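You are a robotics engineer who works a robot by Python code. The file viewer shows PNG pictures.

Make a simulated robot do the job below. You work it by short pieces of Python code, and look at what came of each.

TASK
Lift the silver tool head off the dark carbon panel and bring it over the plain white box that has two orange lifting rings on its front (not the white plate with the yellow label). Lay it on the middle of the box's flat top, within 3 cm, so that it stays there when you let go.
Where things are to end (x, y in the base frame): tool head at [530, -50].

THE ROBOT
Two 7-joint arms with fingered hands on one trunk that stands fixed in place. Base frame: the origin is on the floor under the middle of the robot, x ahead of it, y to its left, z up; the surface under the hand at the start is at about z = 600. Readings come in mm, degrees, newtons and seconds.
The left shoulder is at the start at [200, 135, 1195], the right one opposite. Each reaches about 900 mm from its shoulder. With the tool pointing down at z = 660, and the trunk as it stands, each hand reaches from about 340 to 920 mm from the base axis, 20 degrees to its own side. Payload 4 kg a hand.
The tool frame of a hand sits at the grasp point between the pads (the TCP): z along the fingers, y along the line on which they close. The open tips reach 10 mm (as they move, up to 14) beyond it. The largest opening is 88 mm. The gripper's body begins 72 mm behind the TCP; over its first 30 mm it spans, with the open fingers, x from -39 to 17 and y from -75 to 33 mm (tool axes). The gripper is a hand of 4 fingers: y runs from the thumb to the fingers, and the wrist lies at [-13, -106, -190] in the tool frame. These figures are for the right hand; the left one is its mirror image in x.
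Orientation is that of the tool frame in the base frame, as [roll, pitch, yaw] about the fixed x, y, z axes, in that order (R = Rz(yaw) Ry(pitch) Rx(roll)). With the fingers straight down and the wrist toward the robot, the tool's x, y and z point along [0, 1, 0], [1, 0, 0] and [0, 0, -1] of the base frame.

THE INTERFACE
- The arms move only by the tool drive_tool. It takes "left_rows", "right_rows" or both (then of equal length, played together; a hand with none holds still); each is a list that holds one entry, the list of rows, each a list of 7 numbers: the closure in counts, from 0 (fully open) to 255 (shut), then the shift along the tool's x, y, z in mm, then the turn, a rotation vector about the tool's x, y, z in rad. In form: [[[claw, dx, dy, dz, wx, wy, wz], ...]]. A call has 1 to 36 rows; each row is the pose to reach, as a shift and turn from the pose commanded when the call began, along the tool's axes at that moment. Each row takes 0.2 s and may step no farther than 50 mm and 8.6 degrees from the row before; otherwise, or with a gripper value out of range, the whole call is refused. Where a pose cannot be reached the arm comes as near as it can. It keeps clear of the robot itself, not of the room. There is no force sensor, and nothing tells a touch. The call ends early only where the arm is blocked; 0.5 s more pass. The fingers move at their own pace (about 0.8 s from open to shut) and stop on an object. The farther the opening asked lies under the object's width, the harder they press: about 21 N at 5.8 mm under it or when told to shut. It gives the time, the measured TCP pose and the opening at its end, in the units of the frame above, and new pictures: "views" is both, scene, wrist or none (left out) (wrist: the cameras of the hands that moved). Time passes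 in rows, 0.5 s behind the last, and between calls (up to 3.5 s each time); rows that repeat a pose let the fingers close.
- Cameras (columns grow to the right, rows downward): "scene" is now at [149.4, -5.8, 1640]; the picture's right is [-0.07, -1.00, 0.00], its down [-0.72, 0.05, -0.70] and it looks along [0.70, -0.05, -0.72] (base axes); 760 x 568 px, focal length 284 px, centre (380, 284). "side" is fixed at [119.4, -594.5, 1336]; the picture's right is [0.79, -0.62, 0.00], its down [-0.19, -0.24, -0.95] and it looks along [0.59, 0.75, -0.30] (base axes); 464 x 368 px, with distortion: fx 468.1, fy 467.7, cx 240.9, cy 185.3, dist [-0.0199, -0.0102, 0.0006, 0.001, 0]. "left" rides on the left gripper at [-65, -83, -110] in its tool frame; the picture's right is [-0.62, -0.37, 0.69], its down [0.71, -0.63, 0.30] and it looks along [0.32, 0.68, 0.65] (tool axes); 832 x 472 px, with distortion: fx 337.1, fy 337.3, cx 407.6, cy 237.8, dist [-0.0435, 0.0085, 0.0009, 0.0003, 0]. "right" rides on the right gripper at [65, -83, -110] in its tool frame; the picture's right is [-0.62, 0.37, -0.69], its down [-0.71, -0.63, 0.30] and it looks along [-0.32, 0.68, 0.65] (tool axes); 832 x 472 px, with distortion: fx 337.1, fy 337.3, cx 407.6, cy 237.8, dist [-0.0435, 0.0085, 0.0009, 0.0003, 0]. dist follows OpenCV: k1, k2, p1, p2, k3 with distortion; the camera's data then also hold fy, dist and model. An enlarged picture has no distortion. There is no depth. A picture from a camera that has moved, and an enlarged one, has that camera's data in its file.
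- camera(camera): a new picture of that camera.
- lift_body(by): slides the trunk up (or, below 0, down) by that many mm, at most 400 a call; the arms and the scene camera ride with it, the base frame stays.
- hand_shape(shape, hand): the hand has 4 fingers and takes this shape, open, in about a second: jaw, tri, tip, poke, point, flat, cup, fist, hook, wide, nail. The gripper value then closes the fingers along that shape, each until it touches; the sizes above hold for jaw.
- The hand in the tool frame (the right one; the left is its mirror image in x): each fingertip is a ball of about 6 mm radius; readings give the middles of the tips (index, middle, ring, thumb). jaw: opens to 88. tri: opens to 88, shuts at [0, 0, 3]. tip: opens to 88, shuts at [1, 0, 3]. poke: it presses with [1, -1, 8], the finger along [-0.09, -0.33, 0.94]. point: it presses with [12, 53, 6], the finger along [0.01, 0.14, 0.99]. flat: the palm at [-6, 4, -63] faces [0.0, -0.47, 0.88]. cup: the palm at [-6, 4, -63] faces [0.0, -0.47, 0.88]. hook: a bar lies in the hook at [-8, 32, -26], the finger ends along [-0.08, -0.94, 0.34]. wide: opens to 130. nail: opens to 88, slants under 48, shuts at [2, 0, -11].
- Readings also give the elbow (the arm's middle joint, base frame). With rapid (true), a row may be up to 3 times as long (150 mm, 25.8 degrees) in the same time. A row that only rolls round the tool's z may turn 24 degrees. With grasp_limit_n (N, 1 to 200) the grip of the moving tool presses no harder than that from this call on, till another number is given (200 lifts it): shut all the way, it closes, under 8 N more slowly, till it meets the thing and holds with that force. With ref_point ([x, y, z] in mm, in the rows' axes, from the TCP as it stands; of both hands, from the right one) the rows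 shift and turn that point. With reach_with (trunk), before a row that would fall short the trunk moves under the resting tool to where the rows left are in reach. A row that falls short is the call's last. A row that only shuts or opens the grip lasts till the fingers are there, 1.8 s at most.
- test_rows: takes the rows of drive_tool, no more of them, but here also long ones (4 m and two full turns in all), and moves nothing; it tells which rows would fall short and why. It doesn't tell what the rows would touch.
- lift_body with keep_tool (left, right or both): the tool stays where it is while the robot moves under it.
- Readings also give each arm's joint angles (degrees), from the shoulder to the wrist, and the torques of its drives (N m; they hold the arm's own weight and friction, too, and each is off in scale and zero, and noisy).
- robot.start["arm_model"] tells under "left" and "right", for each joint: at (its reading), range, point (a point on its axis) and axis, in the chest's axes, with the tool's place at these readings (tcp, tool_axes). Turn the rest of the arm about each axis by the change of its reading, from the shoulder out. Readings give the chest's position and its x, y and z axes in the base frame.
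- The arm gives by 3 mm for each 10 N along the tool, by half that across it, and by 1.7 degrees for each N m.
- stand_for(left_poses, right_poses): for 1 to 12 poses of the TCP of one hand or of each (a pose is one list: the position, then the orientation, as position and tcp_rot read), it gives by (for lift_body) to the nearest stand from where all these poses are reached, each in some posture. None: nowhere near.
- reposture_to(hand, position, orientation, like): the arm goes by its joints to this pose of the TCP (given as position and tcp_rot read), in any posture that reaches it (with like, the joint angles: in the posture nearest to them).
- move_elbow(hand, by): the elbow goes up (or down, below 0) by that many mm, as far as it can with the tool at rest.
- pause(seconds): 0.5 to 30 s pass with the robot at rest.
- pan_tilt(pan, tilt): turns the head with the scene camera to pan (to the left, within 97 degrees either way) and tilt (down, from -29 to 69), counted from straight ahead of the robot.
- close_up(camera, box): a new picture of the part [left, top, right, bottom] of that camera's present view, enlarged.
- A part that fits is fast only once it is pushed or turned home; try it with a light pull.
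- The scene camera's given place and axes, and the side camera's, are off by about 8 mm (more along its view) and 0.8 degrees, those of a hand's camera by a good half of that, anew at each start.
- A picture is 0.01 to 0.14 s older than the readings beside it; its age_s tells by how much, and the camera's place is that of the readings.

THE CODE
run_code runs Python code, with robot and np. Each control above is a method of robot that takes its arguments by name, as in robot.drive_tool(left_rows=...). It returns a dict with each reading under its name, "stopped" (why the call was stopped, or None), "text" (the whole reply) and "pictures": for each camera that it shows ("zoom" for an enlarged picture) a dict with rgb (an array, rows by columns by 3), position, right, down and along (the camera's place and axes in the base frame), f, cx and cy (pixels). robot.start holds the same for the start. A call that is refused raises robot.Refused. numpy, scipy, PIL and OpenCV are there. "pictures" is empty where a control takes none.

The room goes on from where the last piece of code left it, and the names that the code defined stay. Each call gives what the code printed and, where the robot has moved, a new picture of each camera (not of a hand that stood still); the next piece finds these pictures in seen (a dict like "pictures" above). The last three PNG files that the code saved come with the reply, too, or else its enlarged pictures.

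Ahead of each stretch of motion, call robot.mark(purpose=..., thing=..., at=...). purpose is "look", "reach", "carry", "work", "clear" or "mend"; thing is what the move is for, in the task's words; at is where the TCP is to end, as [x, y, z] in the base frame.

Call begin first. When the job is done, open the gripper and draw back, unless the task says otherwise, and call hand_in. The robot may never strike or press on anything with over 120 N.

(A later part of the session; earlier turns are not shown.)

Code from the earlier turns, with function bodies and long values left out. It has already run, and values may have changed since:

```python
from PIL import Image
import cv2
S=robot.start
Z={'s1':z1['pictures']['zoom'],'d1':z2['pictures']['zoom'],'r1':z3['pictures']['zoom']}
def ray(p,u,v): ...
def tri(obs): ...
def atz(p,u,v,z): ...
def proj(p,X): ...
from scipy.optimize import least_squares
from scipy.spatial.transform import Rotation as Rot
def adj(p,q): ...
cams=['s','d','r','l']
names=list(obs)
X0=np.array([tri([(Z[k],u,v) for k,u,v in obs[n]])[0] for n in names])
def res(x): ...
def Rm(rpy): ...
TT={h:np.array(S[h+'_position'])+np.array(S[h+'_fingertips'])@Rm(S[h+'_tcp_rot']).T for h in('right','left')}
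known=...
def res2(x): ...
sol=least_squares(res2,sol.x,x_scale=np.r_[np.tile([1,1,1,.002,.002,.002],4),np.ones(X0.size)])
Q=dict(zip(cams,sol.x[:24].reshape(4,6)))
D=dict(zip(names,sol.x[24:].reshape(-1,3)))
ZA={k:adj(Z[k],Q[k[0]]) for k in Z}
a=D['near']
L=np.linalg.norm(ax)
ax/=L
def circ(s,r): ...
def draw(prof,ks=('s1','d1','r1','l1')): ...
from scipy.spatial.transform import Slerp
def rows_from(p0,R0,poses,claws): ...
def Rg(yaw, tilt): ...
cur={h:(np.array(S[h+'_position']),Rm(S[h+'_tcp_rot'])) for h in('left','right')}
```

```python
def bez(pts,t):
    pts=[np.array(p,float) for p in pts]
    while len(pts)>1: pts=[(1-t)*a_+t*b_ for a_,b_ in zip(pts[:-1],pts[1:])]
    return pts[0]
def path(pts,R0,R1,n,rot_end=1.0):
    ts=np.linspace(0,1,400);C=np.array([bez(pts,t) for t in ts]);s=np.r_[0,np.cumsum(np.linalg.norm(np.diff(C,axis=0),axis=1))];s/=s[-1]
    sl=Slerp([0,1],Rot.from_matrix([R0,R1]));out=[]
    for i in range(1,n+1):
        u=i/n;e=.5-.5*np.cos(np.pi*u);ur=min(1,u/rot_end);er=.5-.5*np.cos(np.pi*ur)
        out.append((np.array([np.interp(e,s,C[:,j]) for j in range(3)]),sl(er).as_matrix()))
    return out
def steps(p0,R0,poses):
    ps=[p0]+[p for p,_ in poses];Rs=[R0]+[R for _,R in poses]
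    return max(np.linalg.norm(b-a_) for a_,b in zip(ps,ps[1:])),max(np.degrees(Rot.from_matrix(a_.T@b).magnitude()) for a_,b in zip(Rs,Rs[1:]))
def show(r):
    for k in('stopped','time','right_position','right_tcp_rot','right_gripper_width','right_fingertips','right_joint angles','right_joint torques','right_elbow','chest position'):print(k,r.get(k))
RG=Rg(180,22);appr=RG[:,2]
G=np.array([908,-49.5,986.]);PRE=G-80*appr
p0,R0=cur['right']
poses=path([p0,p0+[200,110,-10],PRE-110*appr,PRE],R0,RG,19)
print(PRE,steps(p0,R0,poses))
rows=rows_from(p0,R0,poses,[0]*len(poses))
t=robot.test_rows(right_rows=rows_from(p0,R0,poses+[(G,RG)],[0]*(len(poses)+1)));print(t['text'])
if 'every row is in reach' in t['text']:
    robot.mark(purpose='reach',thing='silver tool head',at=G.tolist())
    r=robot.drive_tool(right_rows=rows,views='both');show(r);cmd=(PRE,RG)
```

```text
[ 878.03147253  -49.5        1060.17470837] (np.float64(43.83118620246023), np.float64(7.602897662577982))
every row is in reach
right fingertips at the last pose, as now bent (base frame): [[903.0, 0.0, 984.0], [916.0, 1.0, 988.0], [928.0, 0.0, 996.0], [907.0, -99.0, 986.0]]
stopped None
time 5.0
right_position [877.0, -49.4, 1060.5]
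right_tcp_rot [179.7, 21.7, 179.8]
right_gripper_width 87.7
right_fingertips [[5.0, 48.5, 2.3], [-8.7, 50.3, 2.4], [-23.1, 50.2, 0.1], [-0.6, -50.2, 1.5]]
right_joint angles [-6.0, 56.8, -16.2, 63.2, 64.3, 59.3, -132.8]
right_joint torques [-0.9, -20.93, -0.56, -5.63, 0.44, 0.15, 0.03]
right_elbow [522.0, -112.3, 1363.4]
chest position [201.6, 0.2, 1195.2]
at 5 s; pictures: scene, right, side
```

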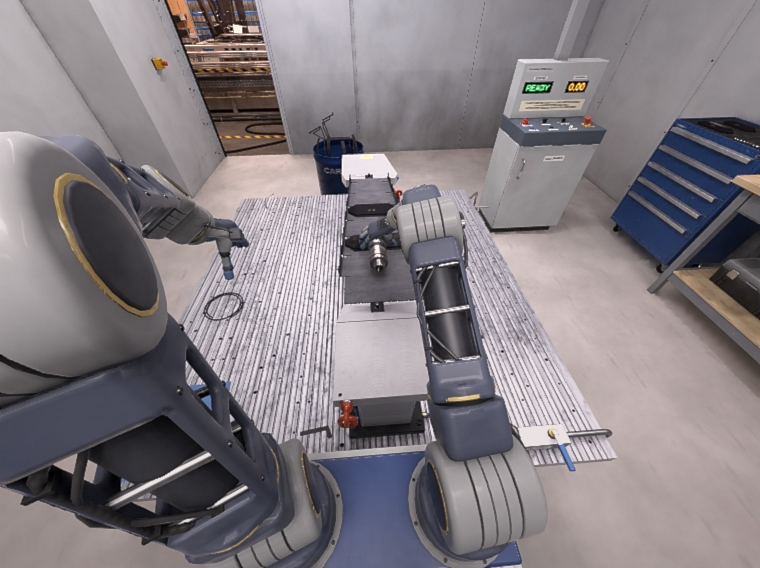

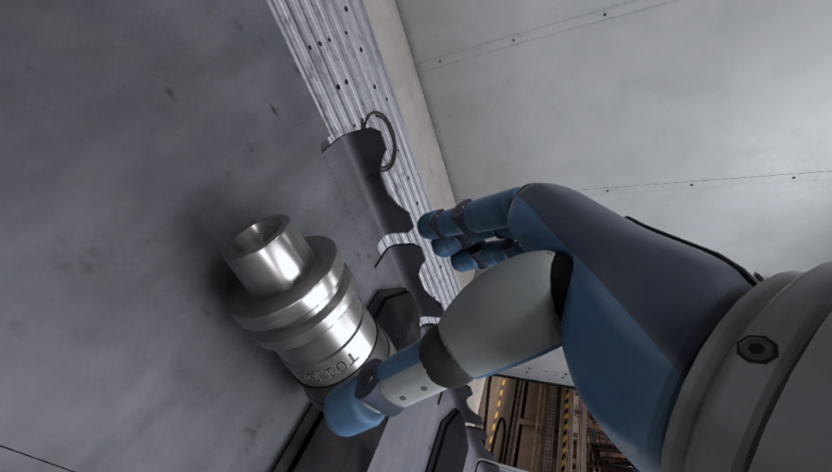

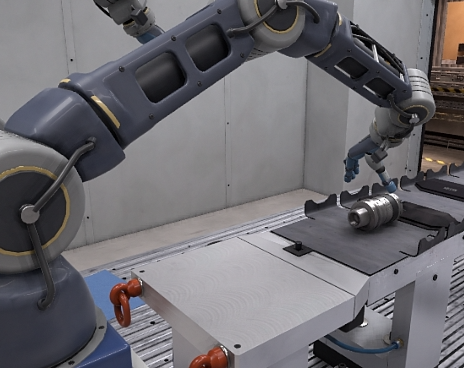

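```python
r_pre=r
W1=robot.close_up(camera='right',box=[130,190,530,417])['pictures']['zoom']
D6=robot.close_up(camera='side',box=[320,145,440,240])['pictures']['zoom']
S6=robot.close_up(camera='scene',box=[330,200,430,300])['pictures']['zoom']
def adj_hand(p,Rnow):
    M=Rnow@cur['right'][1].T
    return adj(p,np.r_[M@Q['r'][:3],M@Q['r'][3:]])
ZA['w1']=adj_hand(W1,Rm(r['right_tcp_rot']));ZA['d6']=adj(D6,Q['d']);ZA['s6']=adj(S6,Q['s']);ZA['w0']=W1
prof=[(0,18),(27,31.5),(50,31.5),(90,28),(120,30.5)]
draw(prof,ks=('w1','w0','d6','s6'))
T=np.array(r['right_position'])+np.array(r['right_fingertips'])@Rm(r['right_tcp_rot']).T
print(proj(ZA['d6'],T),proj(ZA['s6'],T),proj(ZA['w1'],T))
```

```text
[[109.42679482 140.26618581]
 [122.72045678 126.64291926]
 [138.66633078 109.64052421]
 [272.94545791 177.43670586]] [[287.9533236  269.41367104]
 [283.79861238 248.83787044]
 [282.79606464 225.12486714]
 [458.84612725 252.61235367]] [[624.19478078  88.85210486]
 [654.87459501 119.88071226]
 [689.9597804  153.15847585]
 [462.93509794 449.69808023]]
at 5 s; pictures: none, as the robot has not moved
```

View /workdir/runs/start0/ov.png

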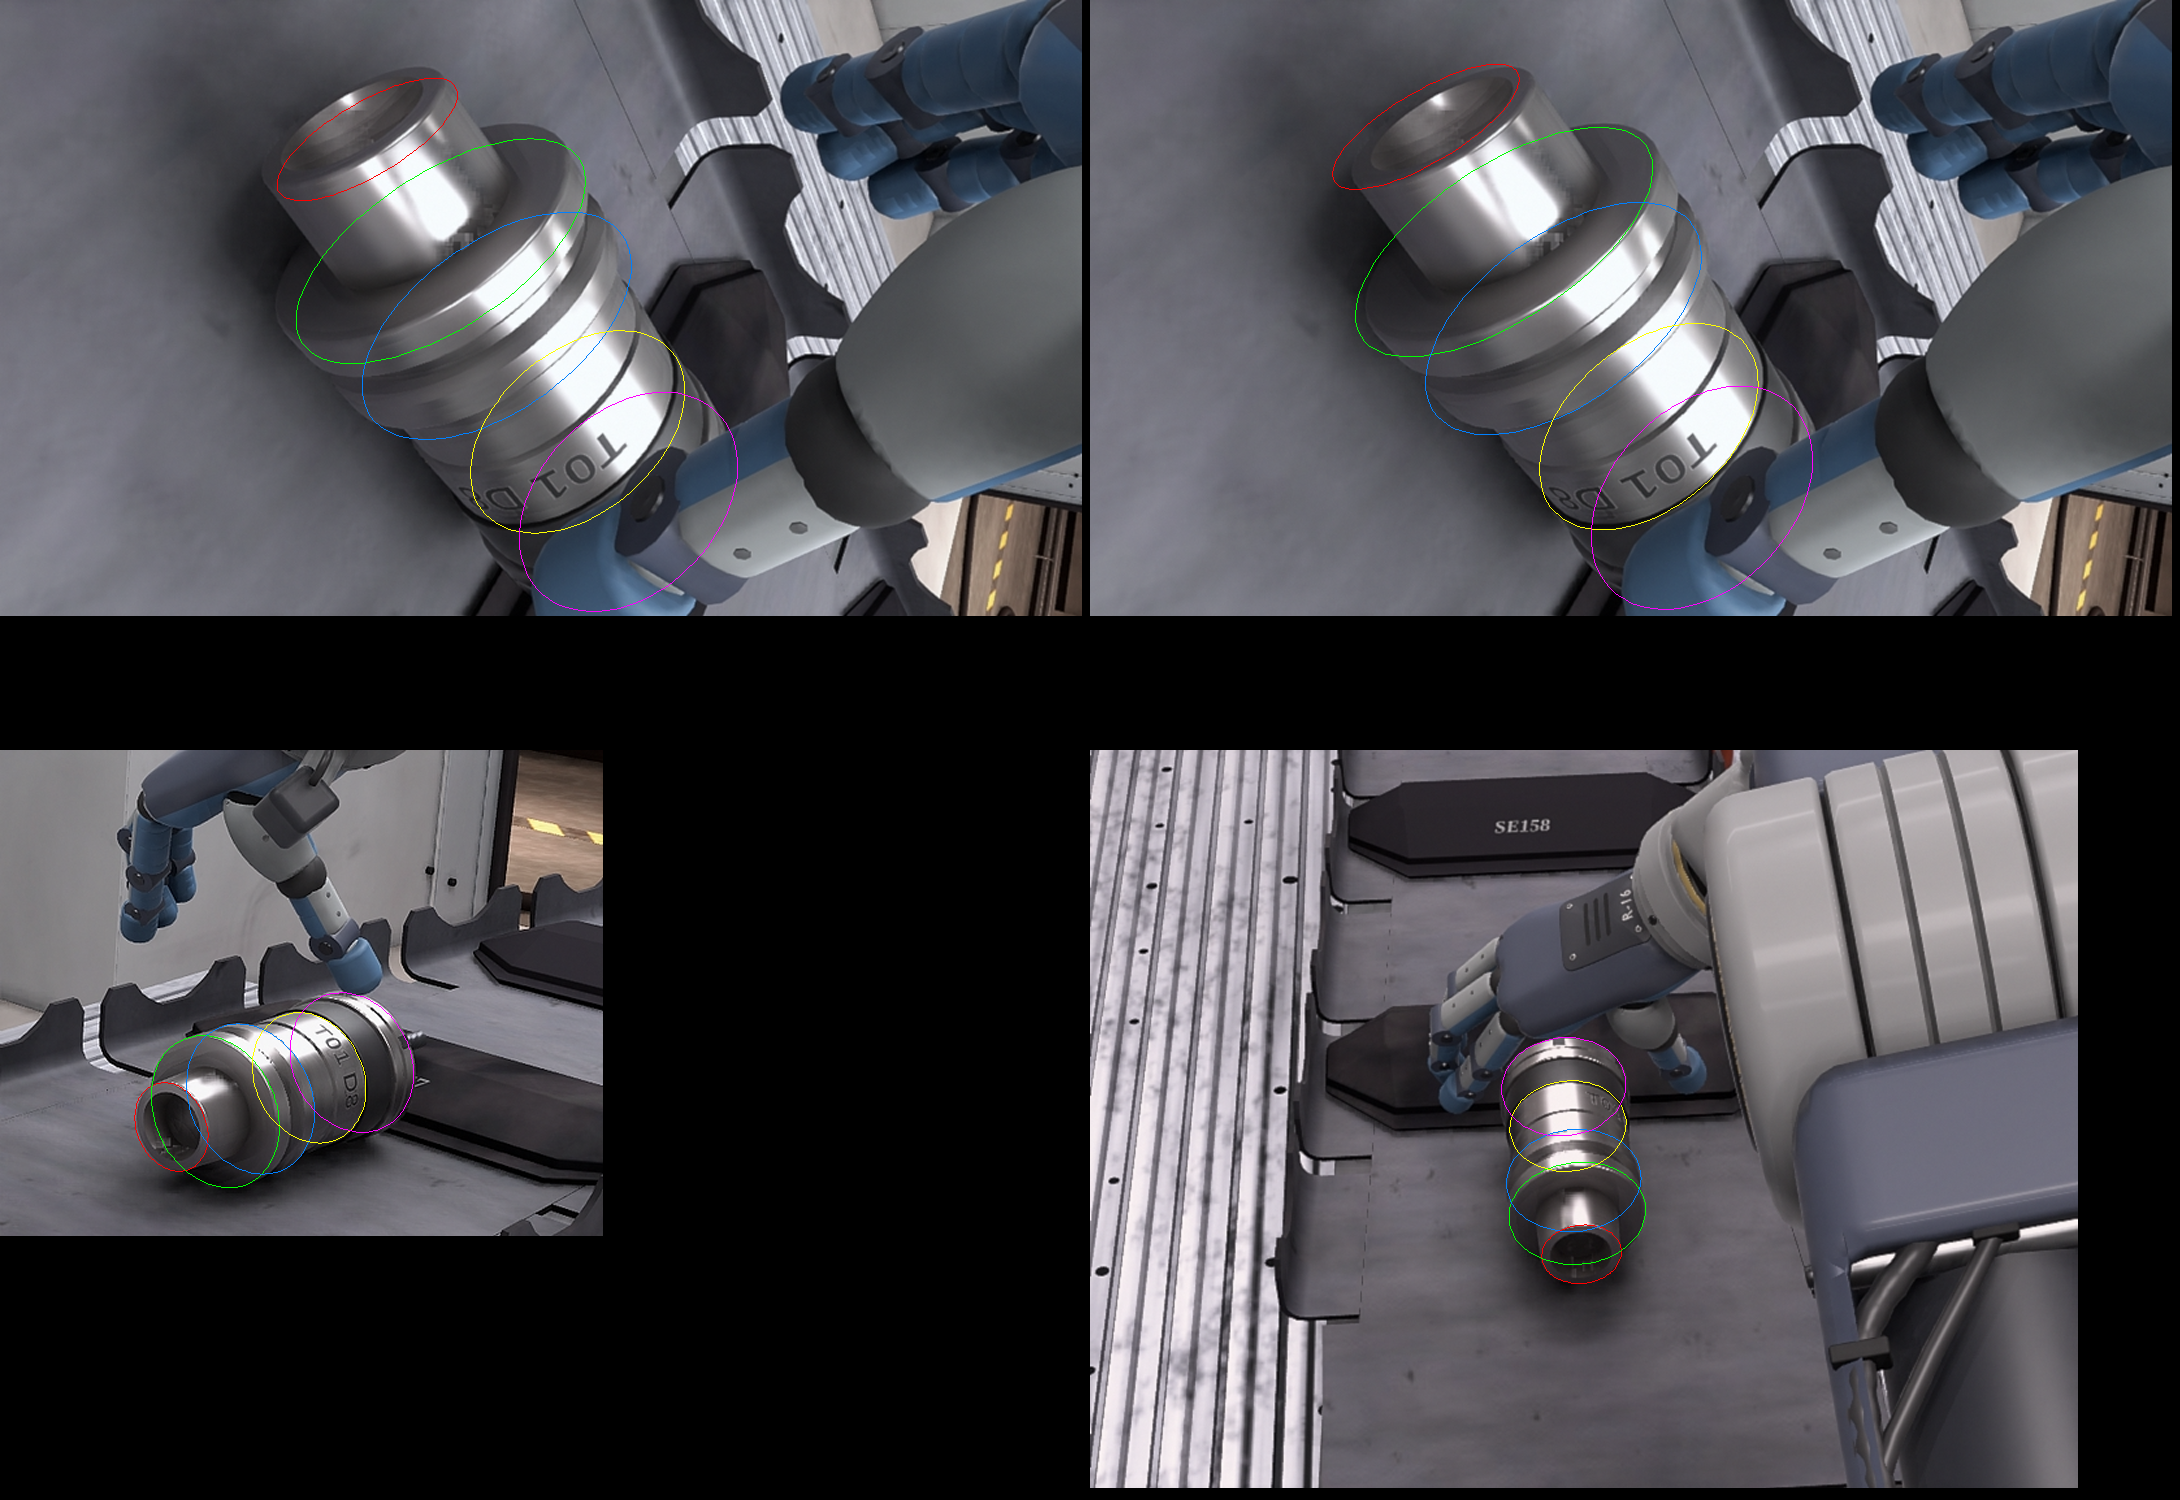

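```python
G=np.array([907,-49.5,986.])
poses=path([cmd[0],G],RG,RG,7)
cl=[0,0,5,10,15,20,25]
poses+= [(G,RG)]*4;cl+=[60,110,180,255]
robot.mark(purpose='reach',thing='silver tool head',at=G.tolist())
r=robot.drive_tool(right_rows=rows_from(*cmd,poses,cl),views='both');show(r);cmd=(G,RG);r_g=r
WG=r['pictures']['right']
D7=robot.close_up(camera='side',box=[320,160,440,255])['pictures']['zoom']
```

```text
stopped None
time 8.8
right_position [906.4, -52.1, 986.6]
right_tcp_rot [-180.0, 22.0, 179.8]
right_gripper_width 50.0
right_fingertips [[4.0, 31.1, 3.4], [-8.8, 34.3, 2.5], [-23.6, 33.8, 0.3], [1.2, -27.8, 3.6]]
right_joint angles [-4.4, 69.0, -15.6, 51.5, 66.0, 57.9, -133.0]
right_joint torques [-2.61, -24.49, 1.29, -6.62, 1.16, 0.84, 0.13]
right_elbow [548.4, -116.9, 1293.8]
chest position [201.8, -0.0, 1195.5]
at 9 s; pictures: scene, right, side, 031_zoom.png
```

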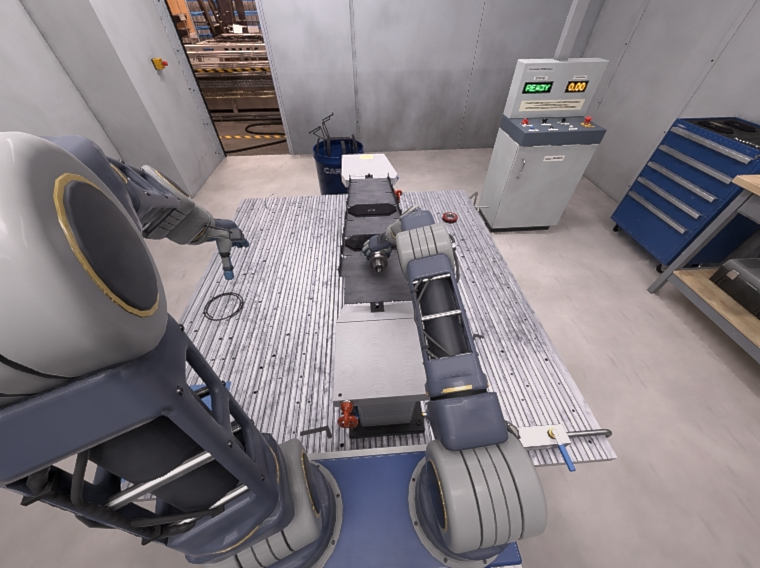

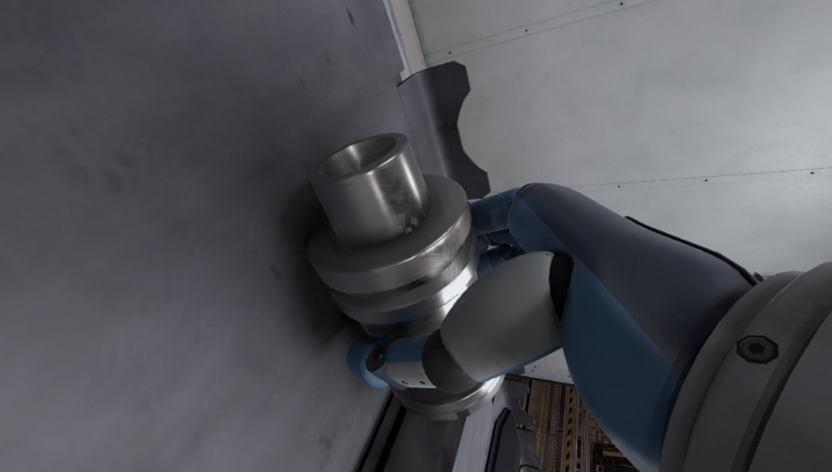

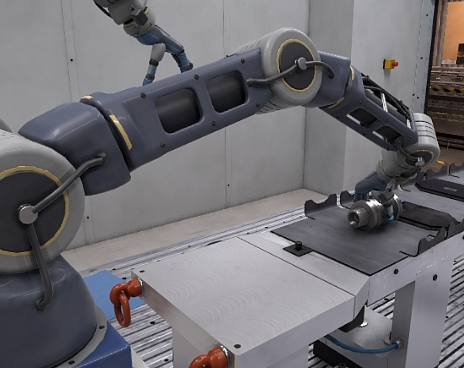

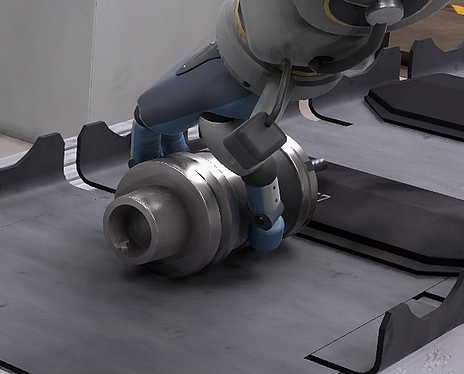

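```python
PL=np.array([522,-52,984.])
UP=np.array([880,-49.5,1046.])
poses=path([G,G+[0,0,40],UP],RG,RG,7)
robot.mark(purpose='carry',thing='silver tool head',at=PL.tolist())
r=robot.drive_tool(right_rows=rows_from(*cmd,poses,[255]*len(poses)),views='both');show(r);cmd=(UP,RG);r_u=r
WU=r['pictures']['right']
D8=robot.close_up(camera='side',box=[310,150,430,245])['pictures']['zoom']
```

```text
stopped None
time 10.4
right_position [879.0, -50.4, 1047.0]
right_tcp_rot [-179.9, 22.0, -180.0]
right_gripper_width 49.7
right_fingertips [[5.4, 32.9, 3.6], [-8.8, 34.3, 2.5], [-23.6, 33.8, 0.3], [1.0, -28.6, 3.0]]
right_joint angles [-6.5, 58.3, -17.2, 63.3, 66.0, 58.8, -134.5]
right_joint torques [0.0, -32.0, -0.56, -11.04, 1.93, 0.54, 0.05]
right_elbow [525.1, -106.7, 1355.8]
chest position [202.1, 0.2, 1195.3]
at 10 s; pictures: scene, right, side, 034_zoom.png
```

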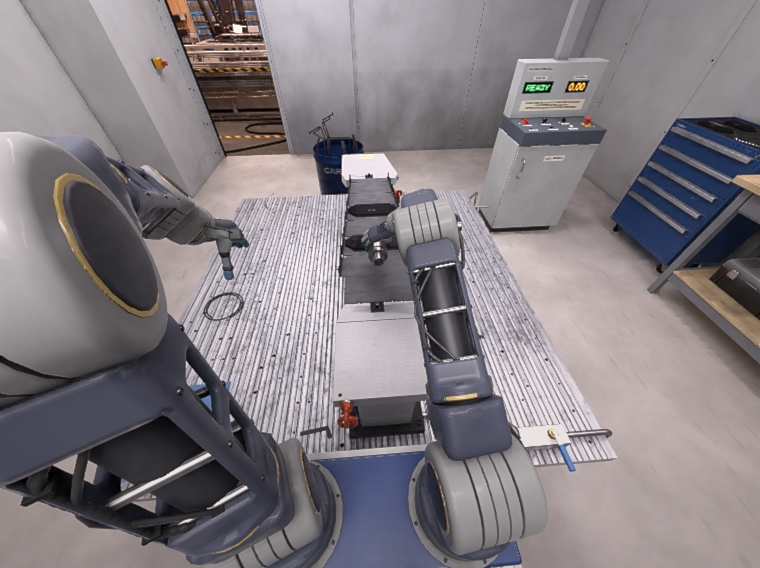

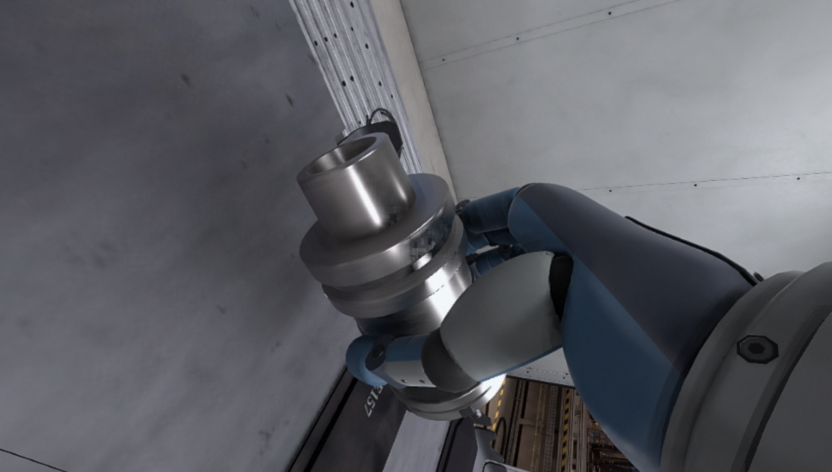

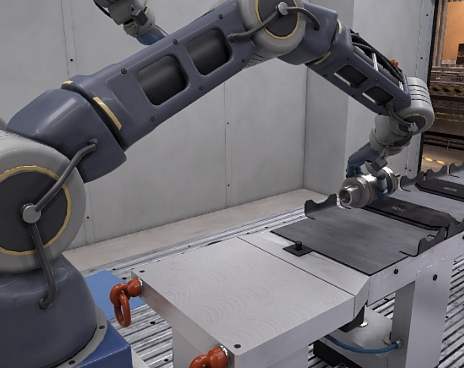

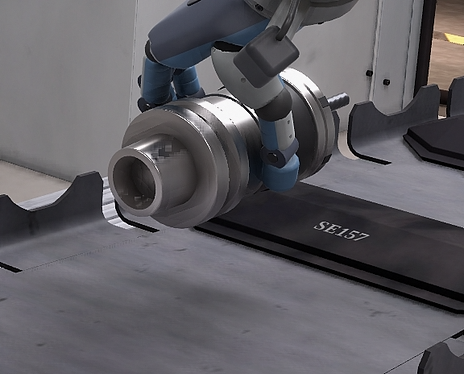

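```python
PL=np.array([525,-53.5,984.])
AB=PL+[0,0,18]
poses=path([UP,UP+[-120,0,15],AB+[30,0,65],AB+[0,0,55],AB],RG,RG,20)
print(steps(*cmd,poses),[p.round(0).tolist() for p,_ in poses[8:]])
rows=rows_from(*cmd,poses,[255]*len(poses))
t=robot.test_rows(right_rows=rows);print(t['text'])
if 'every row is in reach' in t['text']:
    robot.mark(purpose='carry',thing='silver tool head',at=PL.tolist())
    r=robot.drive_tool(right_rows=rows,views='both');show(r);cmd=(AB,RG);r_a=r
    WA=r['pictures']['right']
    D9=robot.close_up(camera='side',box=[170,205,320,324])['pictures']['zoom']
    S9=robot.close_up(camera='scene',box=[325,290,465,410])['pictures']['zoom']
```

```text
(np.float64(30.15941556749677), np.float64(3.531125038440127e-31)) [[718.0, -51.0, 1058.0], [688.0, -51.0, 1059.0], [658.0, -52.0, 1059.0], [628.0, -52.0, 1058.0], [600.0, -52.0, 1056.0], [575.0, -53.0, 1053.0], [553.0, -53.0, 1046.0], [536.0, -53.0, 1036.0], [528.0, -53.0, 1023.0], [525.0, -53.0, 1011.0], [525.0, -53.0, 1004.0], [525.0, -54.0, 1002.0]]
right hand would fall short: row 19, 20 (row 19: joint 4 at its end (1 is at the shoulder); short by 8.0 mm and 0.0 degrees; the last pose is in reach with the trunk moved by -50.0 mm; with reach_with the robot looks for a place from which the rows are in reach)
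right fingertips at the last pose, as now bent (base frame): [[520.0, -20.0, 998.0], [533.0, -19.0, 1004.0], [545.0, -19.0, 1012.0], [524.0, -82.0, 1000.0]]
at 10 s; pictures: scene, side
```

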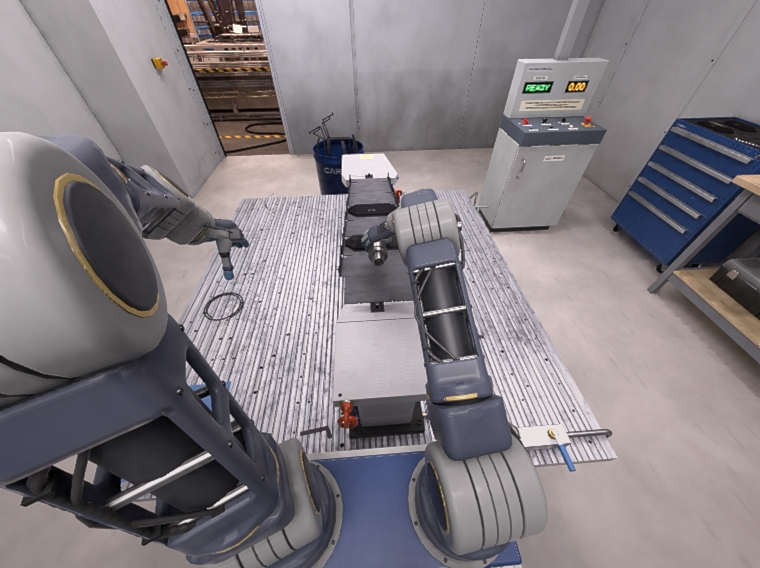

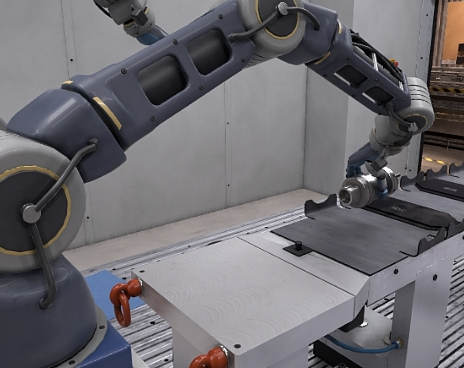

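```python
def Rz(d):return Rot.from_euler('z',d,degrees=True).as_matrix()
for yw in(12,18,24):
    RP=Rz(yw)@RG
    PL=np.array([533,-52,984.])+Rz(yw)@[-8,-2.5,0];AB=PL+[0,0,18]
    poses=path([UP,UP+[-120,0,15],AB+[30,0,65],AB+[0,0,55],AB],RG,RP,20,rot_end=.9)
    t=robot.test_rows(right_rows=rows_from(*cmd,poses+[(PL-[0,0,4],RP),(PL+[0,0,60],RP),(PL+[0,0,120],RP),(PL+[0,-60,190],RP)],[255]*24));print(yw,PL,t['text'])
S8=robot.close_up(camera='scene',box=[340,210,420,290])['pictures']['zoom']
W8=robot.close_up(camera='right',box=[160,110,720,428])['pictures']['zoom']
D8=robot.close_up(camera='side',box=[325,155,415,226])['pictures']['zoom']
```

```text
12 [525.69459842 -56.10866253 984.        ] every row is in reach
right fingertips at the last pose, as now bent (base frame): [[514.0, -85.0, 1170.0], [526.0, -81.0, 1176.0], [538.0, -79.0, 1184.0], [530.0, -144.0, 1172.0]]
18 [526.16409036 -56.84977725 984.        ] every row is in reach
right fingertips at the last pose, as now bent (base frame): [[511.0, -86.0, 1170.0], [523.0, -82.0, 1176.0], [534.0, -78.0, 1184.0], [534.0, -144.0, 1172.0]]
24 [526.70847795 -57.53775679 984.        ] every row is in reach
right fingertips at the last pose, as now bent (base frame): [[509.0, -89.0, 1170.0], [520.0, -83.0, 1176.0], [531.0, -78.0, 1184.0], [537.0, -144.0, 1172.0]]
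at 10 s; pictures: scene, side, 041_zoom.png, 042_zoom.png, 043_zoom.png
```

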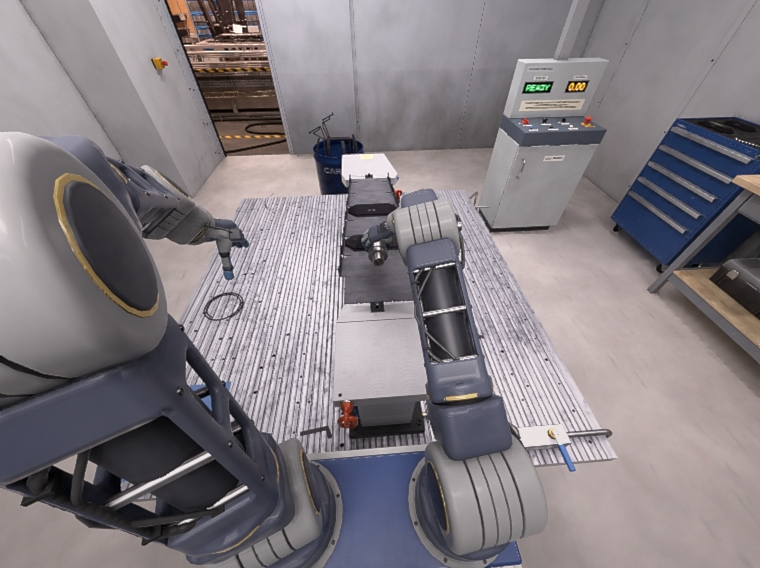

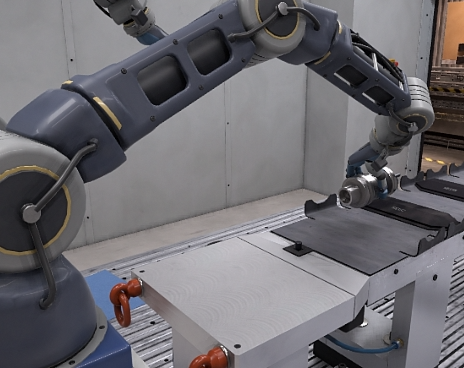

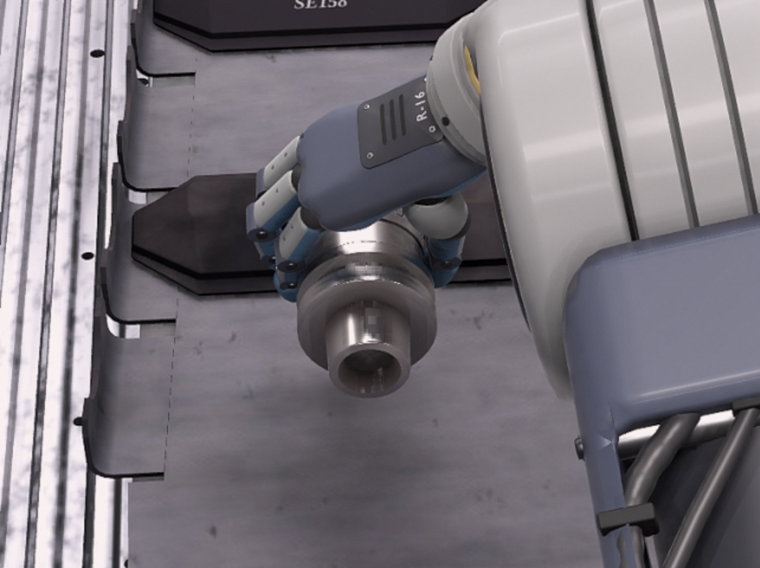

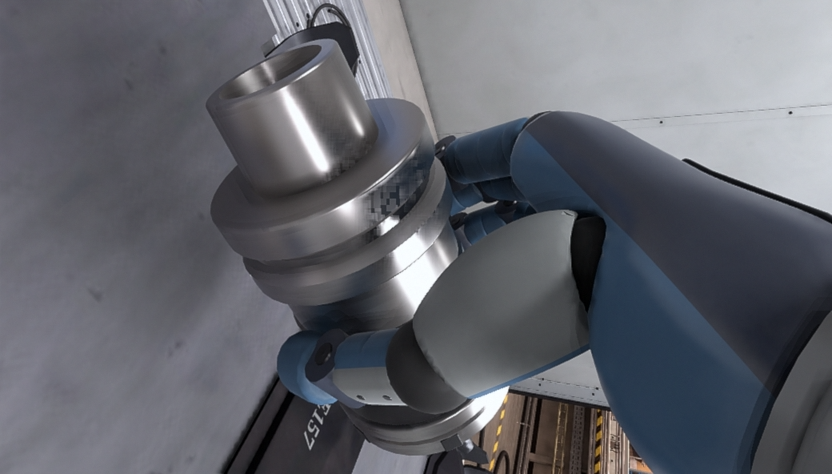

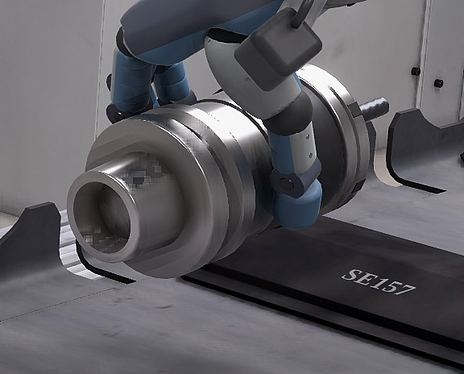

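```python
s8=adj(S8,Q['s']);d8=adj(D8,Q['d']);w8=adj_hand(W8,Rm(r_u['right_tcp_rot']))
n1,e=tri([(s8,370,371),(d8,104,217)]);print('near',n1,e, tri([(s8,370,371),(d8,104,217),(w8,271,73)]))
# tip: on side ray, at distance L from the near end
o,d=ray(d8,384,106)
from scipy.optimize import brentq
tt=brentq(lambda t:np.linalg.norm(o+t*d-n1)-L,np.linalg.norm(n1-o),1400);print('tip by side ray+length',o+tt*d)
print('tip by side+wrist',tri([(d8,384,106),(w8,480,458)]))
for y in(-52,-48,-44,-40):
    t_=(y-o[1])/d[1];print(y,(o+t_*d).round(1))
```

```text
near [ 810.6  -44.9 1045.8] [0.5, 0.5] (array([ 807.7,  -45.8, 1046.7]), [1.5, 1.4, 1.8])
tip by side ray+length [ 981.76880646  -49.68367468 1060.70700762]
tip by side+wrist (array([ 976.7,  -52.9, 1064.3]), [1.9, 1.9])
-52 [ 978.1  -52.  1061.8]
-48 [ 984.4  -48.  1059.9]
-44 [ 990.8  -44.  1057.9]
-40 [ 997.1  -40.  1055.9]
at 10 s; pictures: none, as the robot has not moved
```

```python
yw=15
RP=Rz(yw)@Rg(180,17.5)
PL=np.array([533,-52,984.5])+Rz(yw)@[-8,-2.5,0];AB=PL+[0,0,16]
poses=path([UP,UP+[-120,0,15],AB+[30,0,65],AB+[0,0,55],AB],RG,RP,20,rot_end=.9)
rows=rows_from(*cmd,poses,[255]*len(poses))
t=robot.test_rows(right_rows=rows_from(*cmd,poses+[(PL-[0,0,5],RP)],[255]*21));print(t['text'])
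if 'every row is in reach' in t['text']:
    robot.mark(purpose='carry',thing='silver tool head',at=PL.tolist())
    r=robot.drive_tool(right_rows=rows,views='both');show(r);cmd=(AB,RP);r_a=r
    WA=r['pictures']['right']
    D9=robot.close_up(camera='side',box=[170,205,320,324])['pictures']['zoom']
    S9=robot.close_up(camera='scene',box=[325,290,465,410])['pictures']['zoom']
    W9=robot.close_up(camera='right',box=[160,110,720,428])['pictures']['zoom']
```

```text
every row is in reach
right fingertips at the last pose, as now bent (base frame): [[512.0, -25.0, 975.0], [525.0, -21.0, 981.0], [537.0, -18.0, 988.0], [532.0, -84.0, 978.0]]
stopped None
time 15.1
right_position [523.5, -57.1, 1003.5]
right_tcp_rot [-180.0, 17.4, -165.2]
right_gripper_width 50.2
right_fingertips [[4.1, 34.7, 3.7], [-7.2, 34.3, 3.4], [-21.2, 34.0, -0.3], [1.0, -28.6, 3.0]]
right_joint angles [43.6, 37.2, 42.8, 139.2, 54.3, 19.9, -170.4]
right_joint torques [-0.57, -14.15, 4.6, -2.63, 0.44, 1.63, 0.06]
right_elbow [391.0, -282.5, 1468.6]
chest position [201.5, 0.7, 1196.2]
at 15 s; pictures: scene, right, side, 047_zoom.png, 048_zoom.png, 049_zoom.png
```

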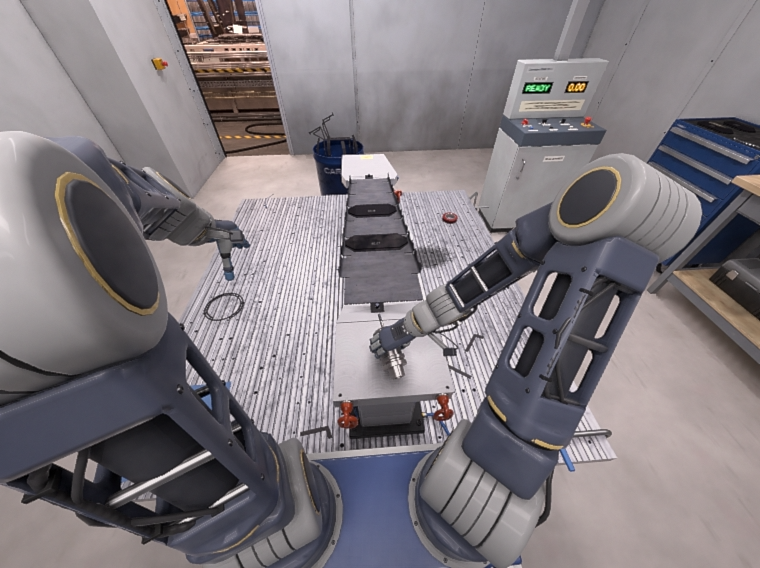

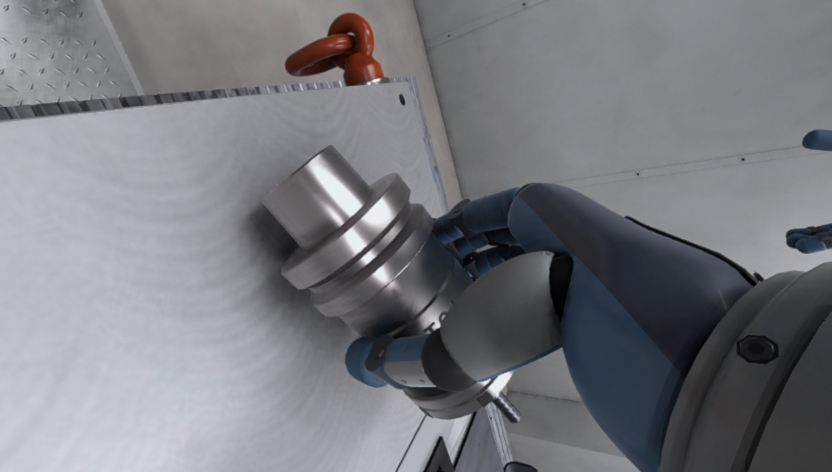

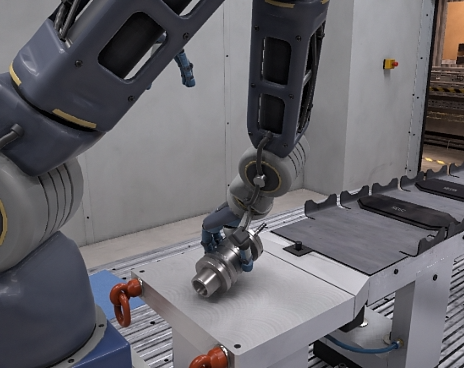

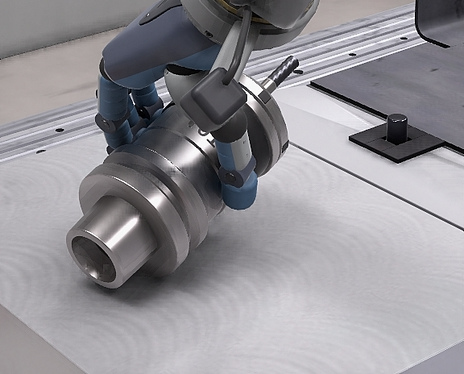

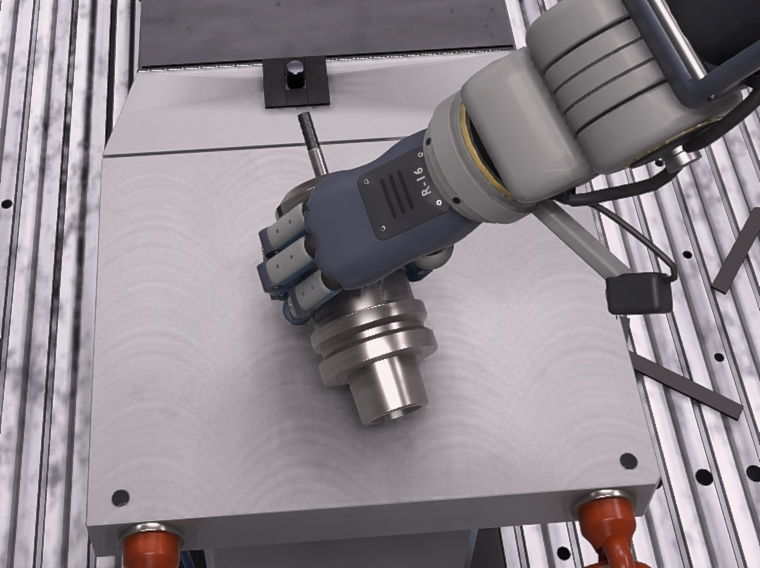

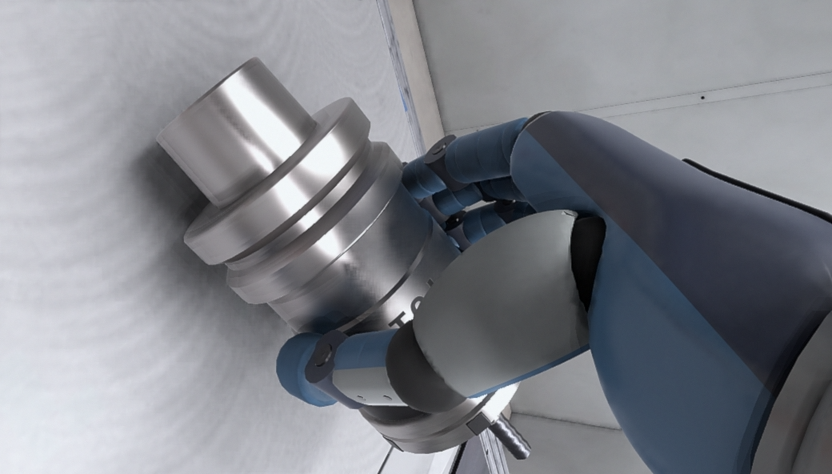

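```python
s9=adj(S9,Q['s']);d9=adj(D9,Q['d']);w9=adj_hand(W9,Rm(r_a['right_tcp_rot']))
n2,e=tri([(s9,395,414),(d9,93,259),(w9,207,98)]);print('near',n2,e,tri([(s9,395,414),(d9,93,259)]))
t2,e=tri([(s9,304,116),(d9,293,61),(w9,522,453)]);print('tip',t2,e,tri([(s9,304,116),(d9,293,61)]))
a=n2;ax=t2-n2;print(np.linalg.norm(ax));ax=ax/np.linalg.norm(ax)
print('pitch',np.degrees(np.arcsin(ax[2])),'yaw',np.degrees(np.arctan2(ax[1],ax[0])))
for s_,r_ in prof:print(s_,circ(s_,r_)[:,2].min().round(1))
T=np.array(r_a['right_position'])+np.array(r_a['right_fingertips'])@Rm(r_a['right_tcp_rot']).T
for x in T:
    s_=(x-a)@ax;print(x.round(1),s_.round(1),(x-a-s_*ax).round(1))
ZA.update(s9=s9,d9=d9,w9=w9)
draw(prof,ks=('s9','w9','d9','d9'))
print('holeL from wrist',atz(adj_hand(WA,Rm(r_a['right_tcp_rot'])),402,99,958.3), tri([(adj_hand(WA,Rm(r_a['right_tcp_rot'])),402,99),(s9,121,498)]))
```

```text
near [456.9 -69.2 981.6] [1.5, 0.7, 1.9] (array([458.4, -68.4, 981. ]), [0.2, 0.2])
tip [ 616.   -32.1 1031.9] [0.5, 1.1, 1.4] (array([ 615.7,  -32.7, 1033. ]), [0.3, 0.3])
170.93656718209834
pitch 17.113241202487067 yaw 13.126053016472321
0 964.4
27 959.4
50 966.2
90 981.3
120 987.8
[511.9 -24.3 998.7] 66.0 [-6.4 30.6 -2.3]
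[ 522.4  -21.9 1002.4] 77.3 [-6.5 30.5 -1.9]
[ 534.3  -19.1 1010.1] 91.3 [-7.6 30.3  1.7]
[ 530.8  -84.8 1000.3] 70.9 [  7.9 -30.9  -2.1]
holeL from wrist [430.9  72.3 958.3] (array([432.5,  73.7, 958.6]), [2.0, 2.0])
at 15 s; pictures: none, as the robot has not moved
```

View /workdir/runs/start0/ov.png

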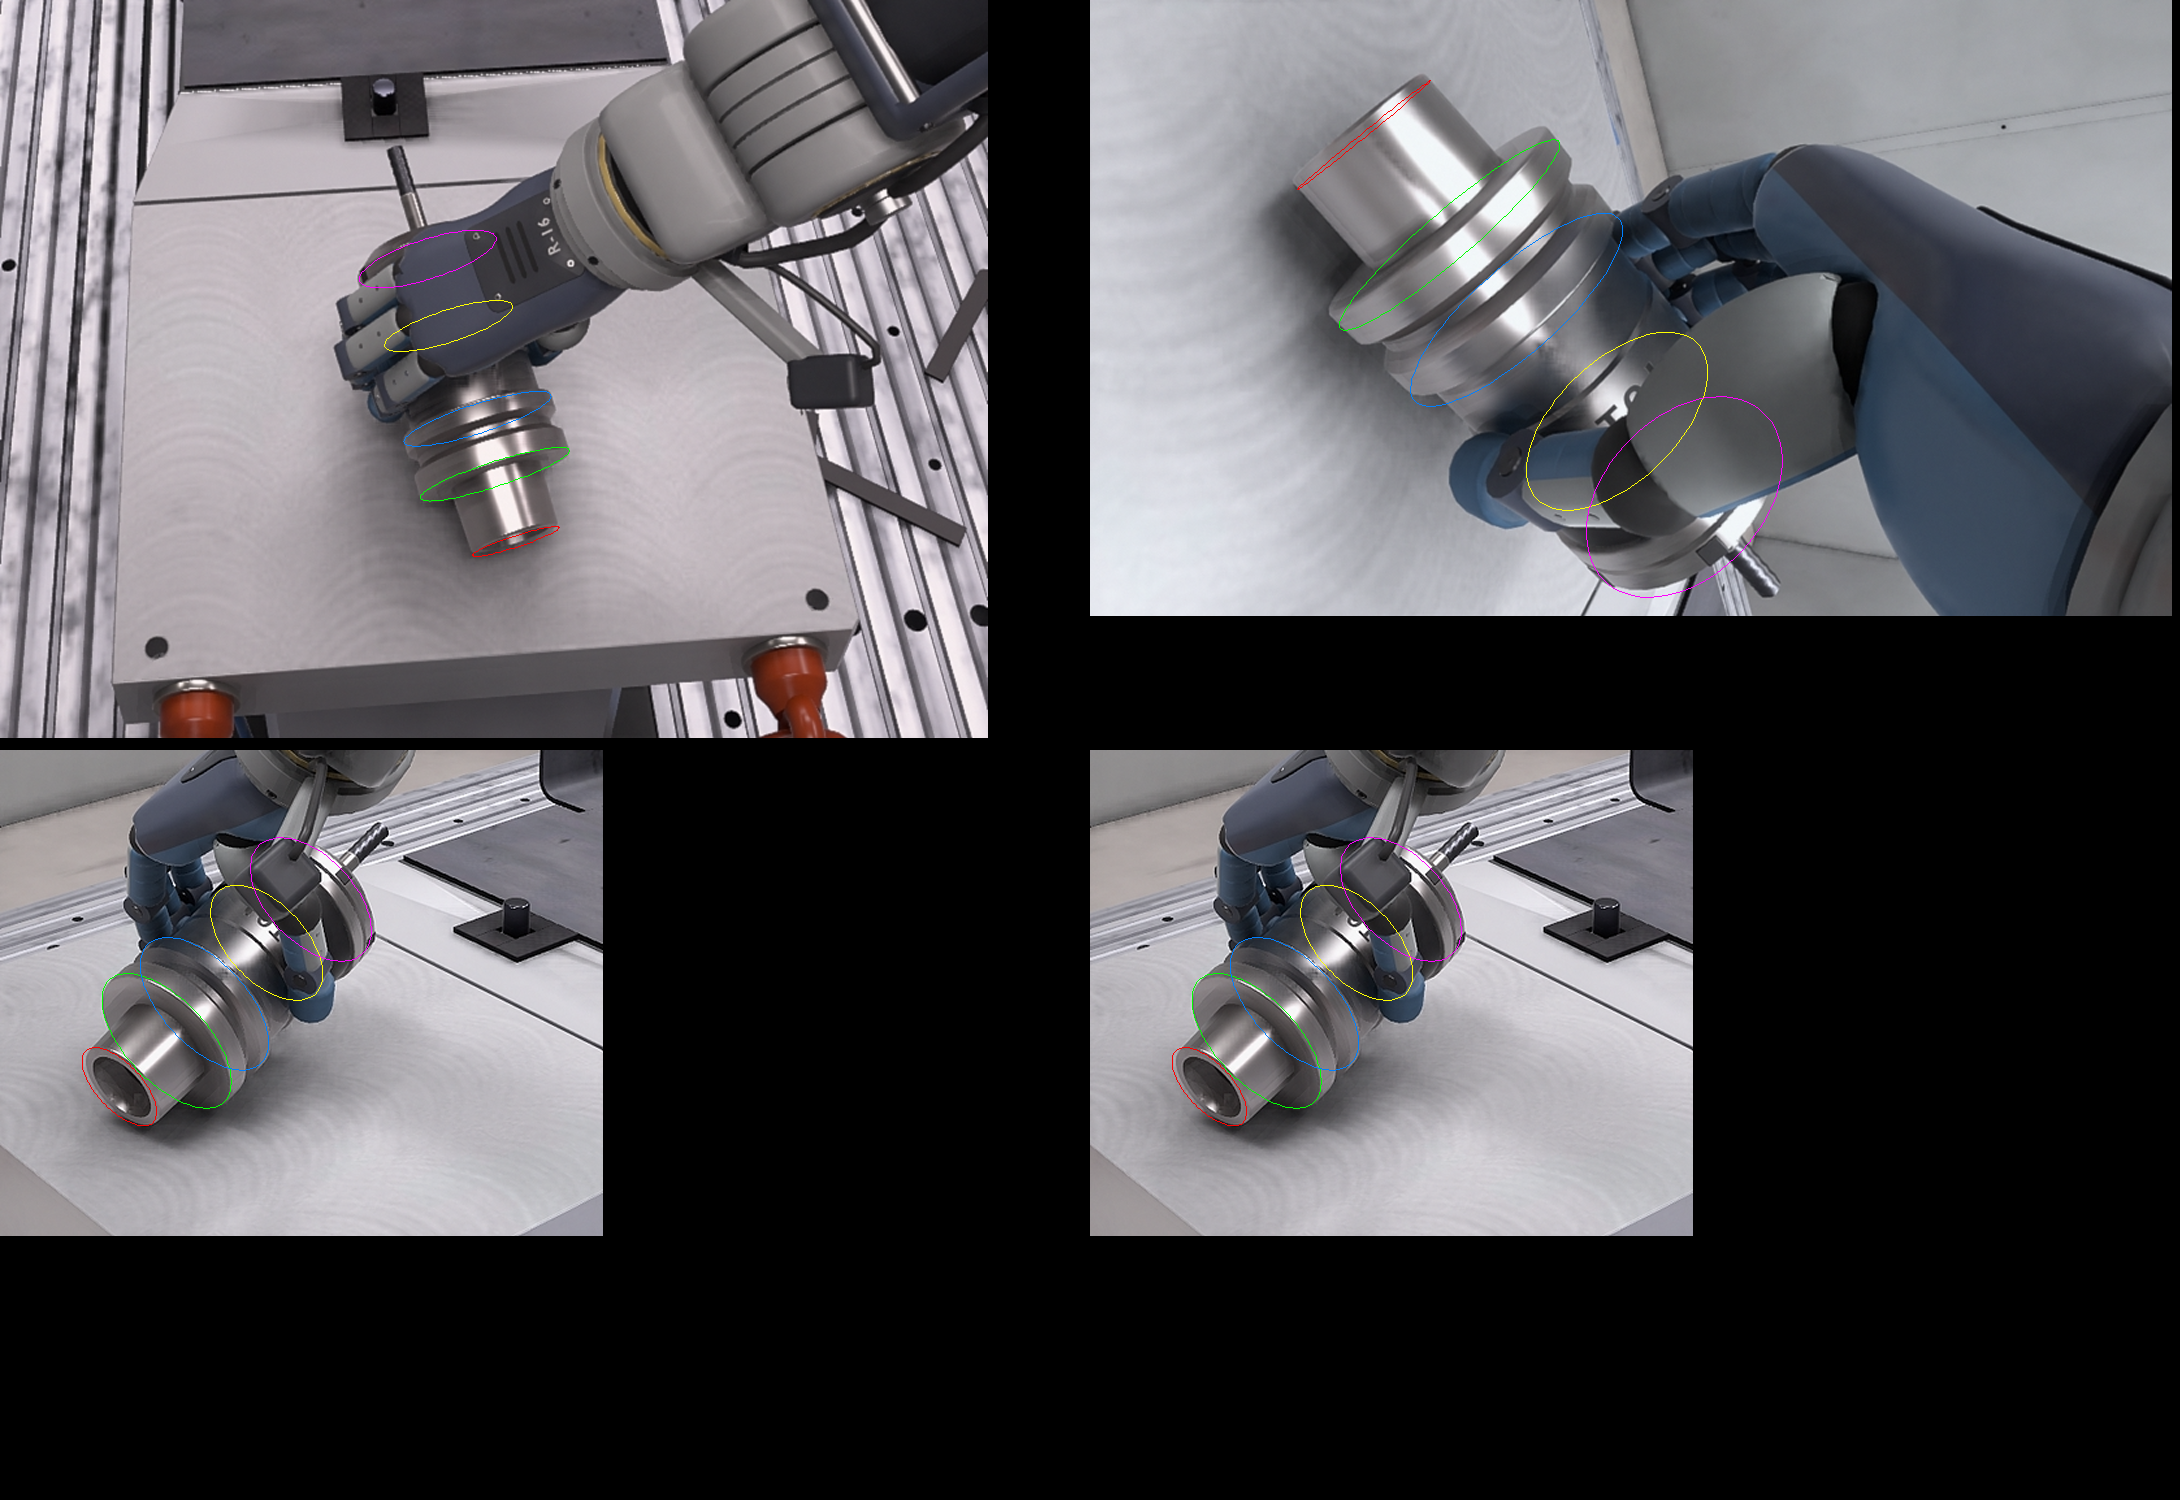

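```python
c_=circ(27,31.5);C=c_[c_[:,2].argmin()].copy();C[2]=958.3
dirh=np.array([ax[0],ax[1],0]);dirh/=np.linalg.norm(dirh);side=np.cross([0,0,1],dirh)
def piv(ang,back):
    M=Rot.from_rotvec(side*np.radians(ang)).as_matrix()
    return (C+M@(cmd[0]-C)-back*dirh,M@cmd[1])
n=10
poses=[piv(17.5*e,4*e) for e in .5-.5*np.cos(np.pi*np.arange(1,n+1)/n)]
print(C,poses[-1][0],Rot.from_matrix(poses[-1][1]).as_euler('xyz',degrees=True))
rows=rows_from(*cmd,poses,[255]*n)
t=robot.test_rows(right_rows=rows);print(t['text'])
if 'every row is in reach' in t['text']:
    robot.mark(purpose='carry',thing='silver tool head',at=poses[-1][0].tolist())
    r=robot.drive_tool(right_rows=rows,views='both');show(r);cmd=poses[-1];r_p=r
    D10=robot.close_up(camera='side',box=[170,205,320,324])['pictures']['zoom']
    S10=robot.close_up(camera='scene',box=[325,290,465,410])['pictures']['zoom']
    W10=robot.close_up(camera='right',box=[160,110,720,428])['pictures']['zoom']
```

```text
[491.18226567 -61.77667409 958.3       ] [532.80338717 -54.88016905 988.01270713] [ 1.79436585e+02  8.78788904e-03 -1.65086761e+02]
every row is in reach
right fingertips at the last pose, as now bent (base frame): [[518.0, -23.0, 986.0], [530.0, -20.0, 987.0], [544.0, -16.0, 990.0], [538.0, -83.0, 986.0]]
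stopped None
time 17.4
right_position [531.6, -55.1, 990.6]
right_tcp_rot [179.2, -0.2, -165.1]
right_gripper_width 50.3
right_fingertips [[4.1, 34.7, 3.7], [-8.5, 33.9, 2.8], [-22.3, 34.5, 0.1], [-0.7, -29.6, 3.5]]
right_joint angles [25.9, 38.0, 26.8, 127.1, 35.3, 35.6, -139.3]
right_joint torques [0.0, -16.75, 3.68, -4.04, 0.65, 1.21, 0.11]
right_elbow [431.4, -230.6, 1462.5]
chest position [201.5, 0.8, 1196.4]
at 17 s; pictures: scene, right, side, 053_zoom.png, 054_zoom.png, 055_zoom.png
```

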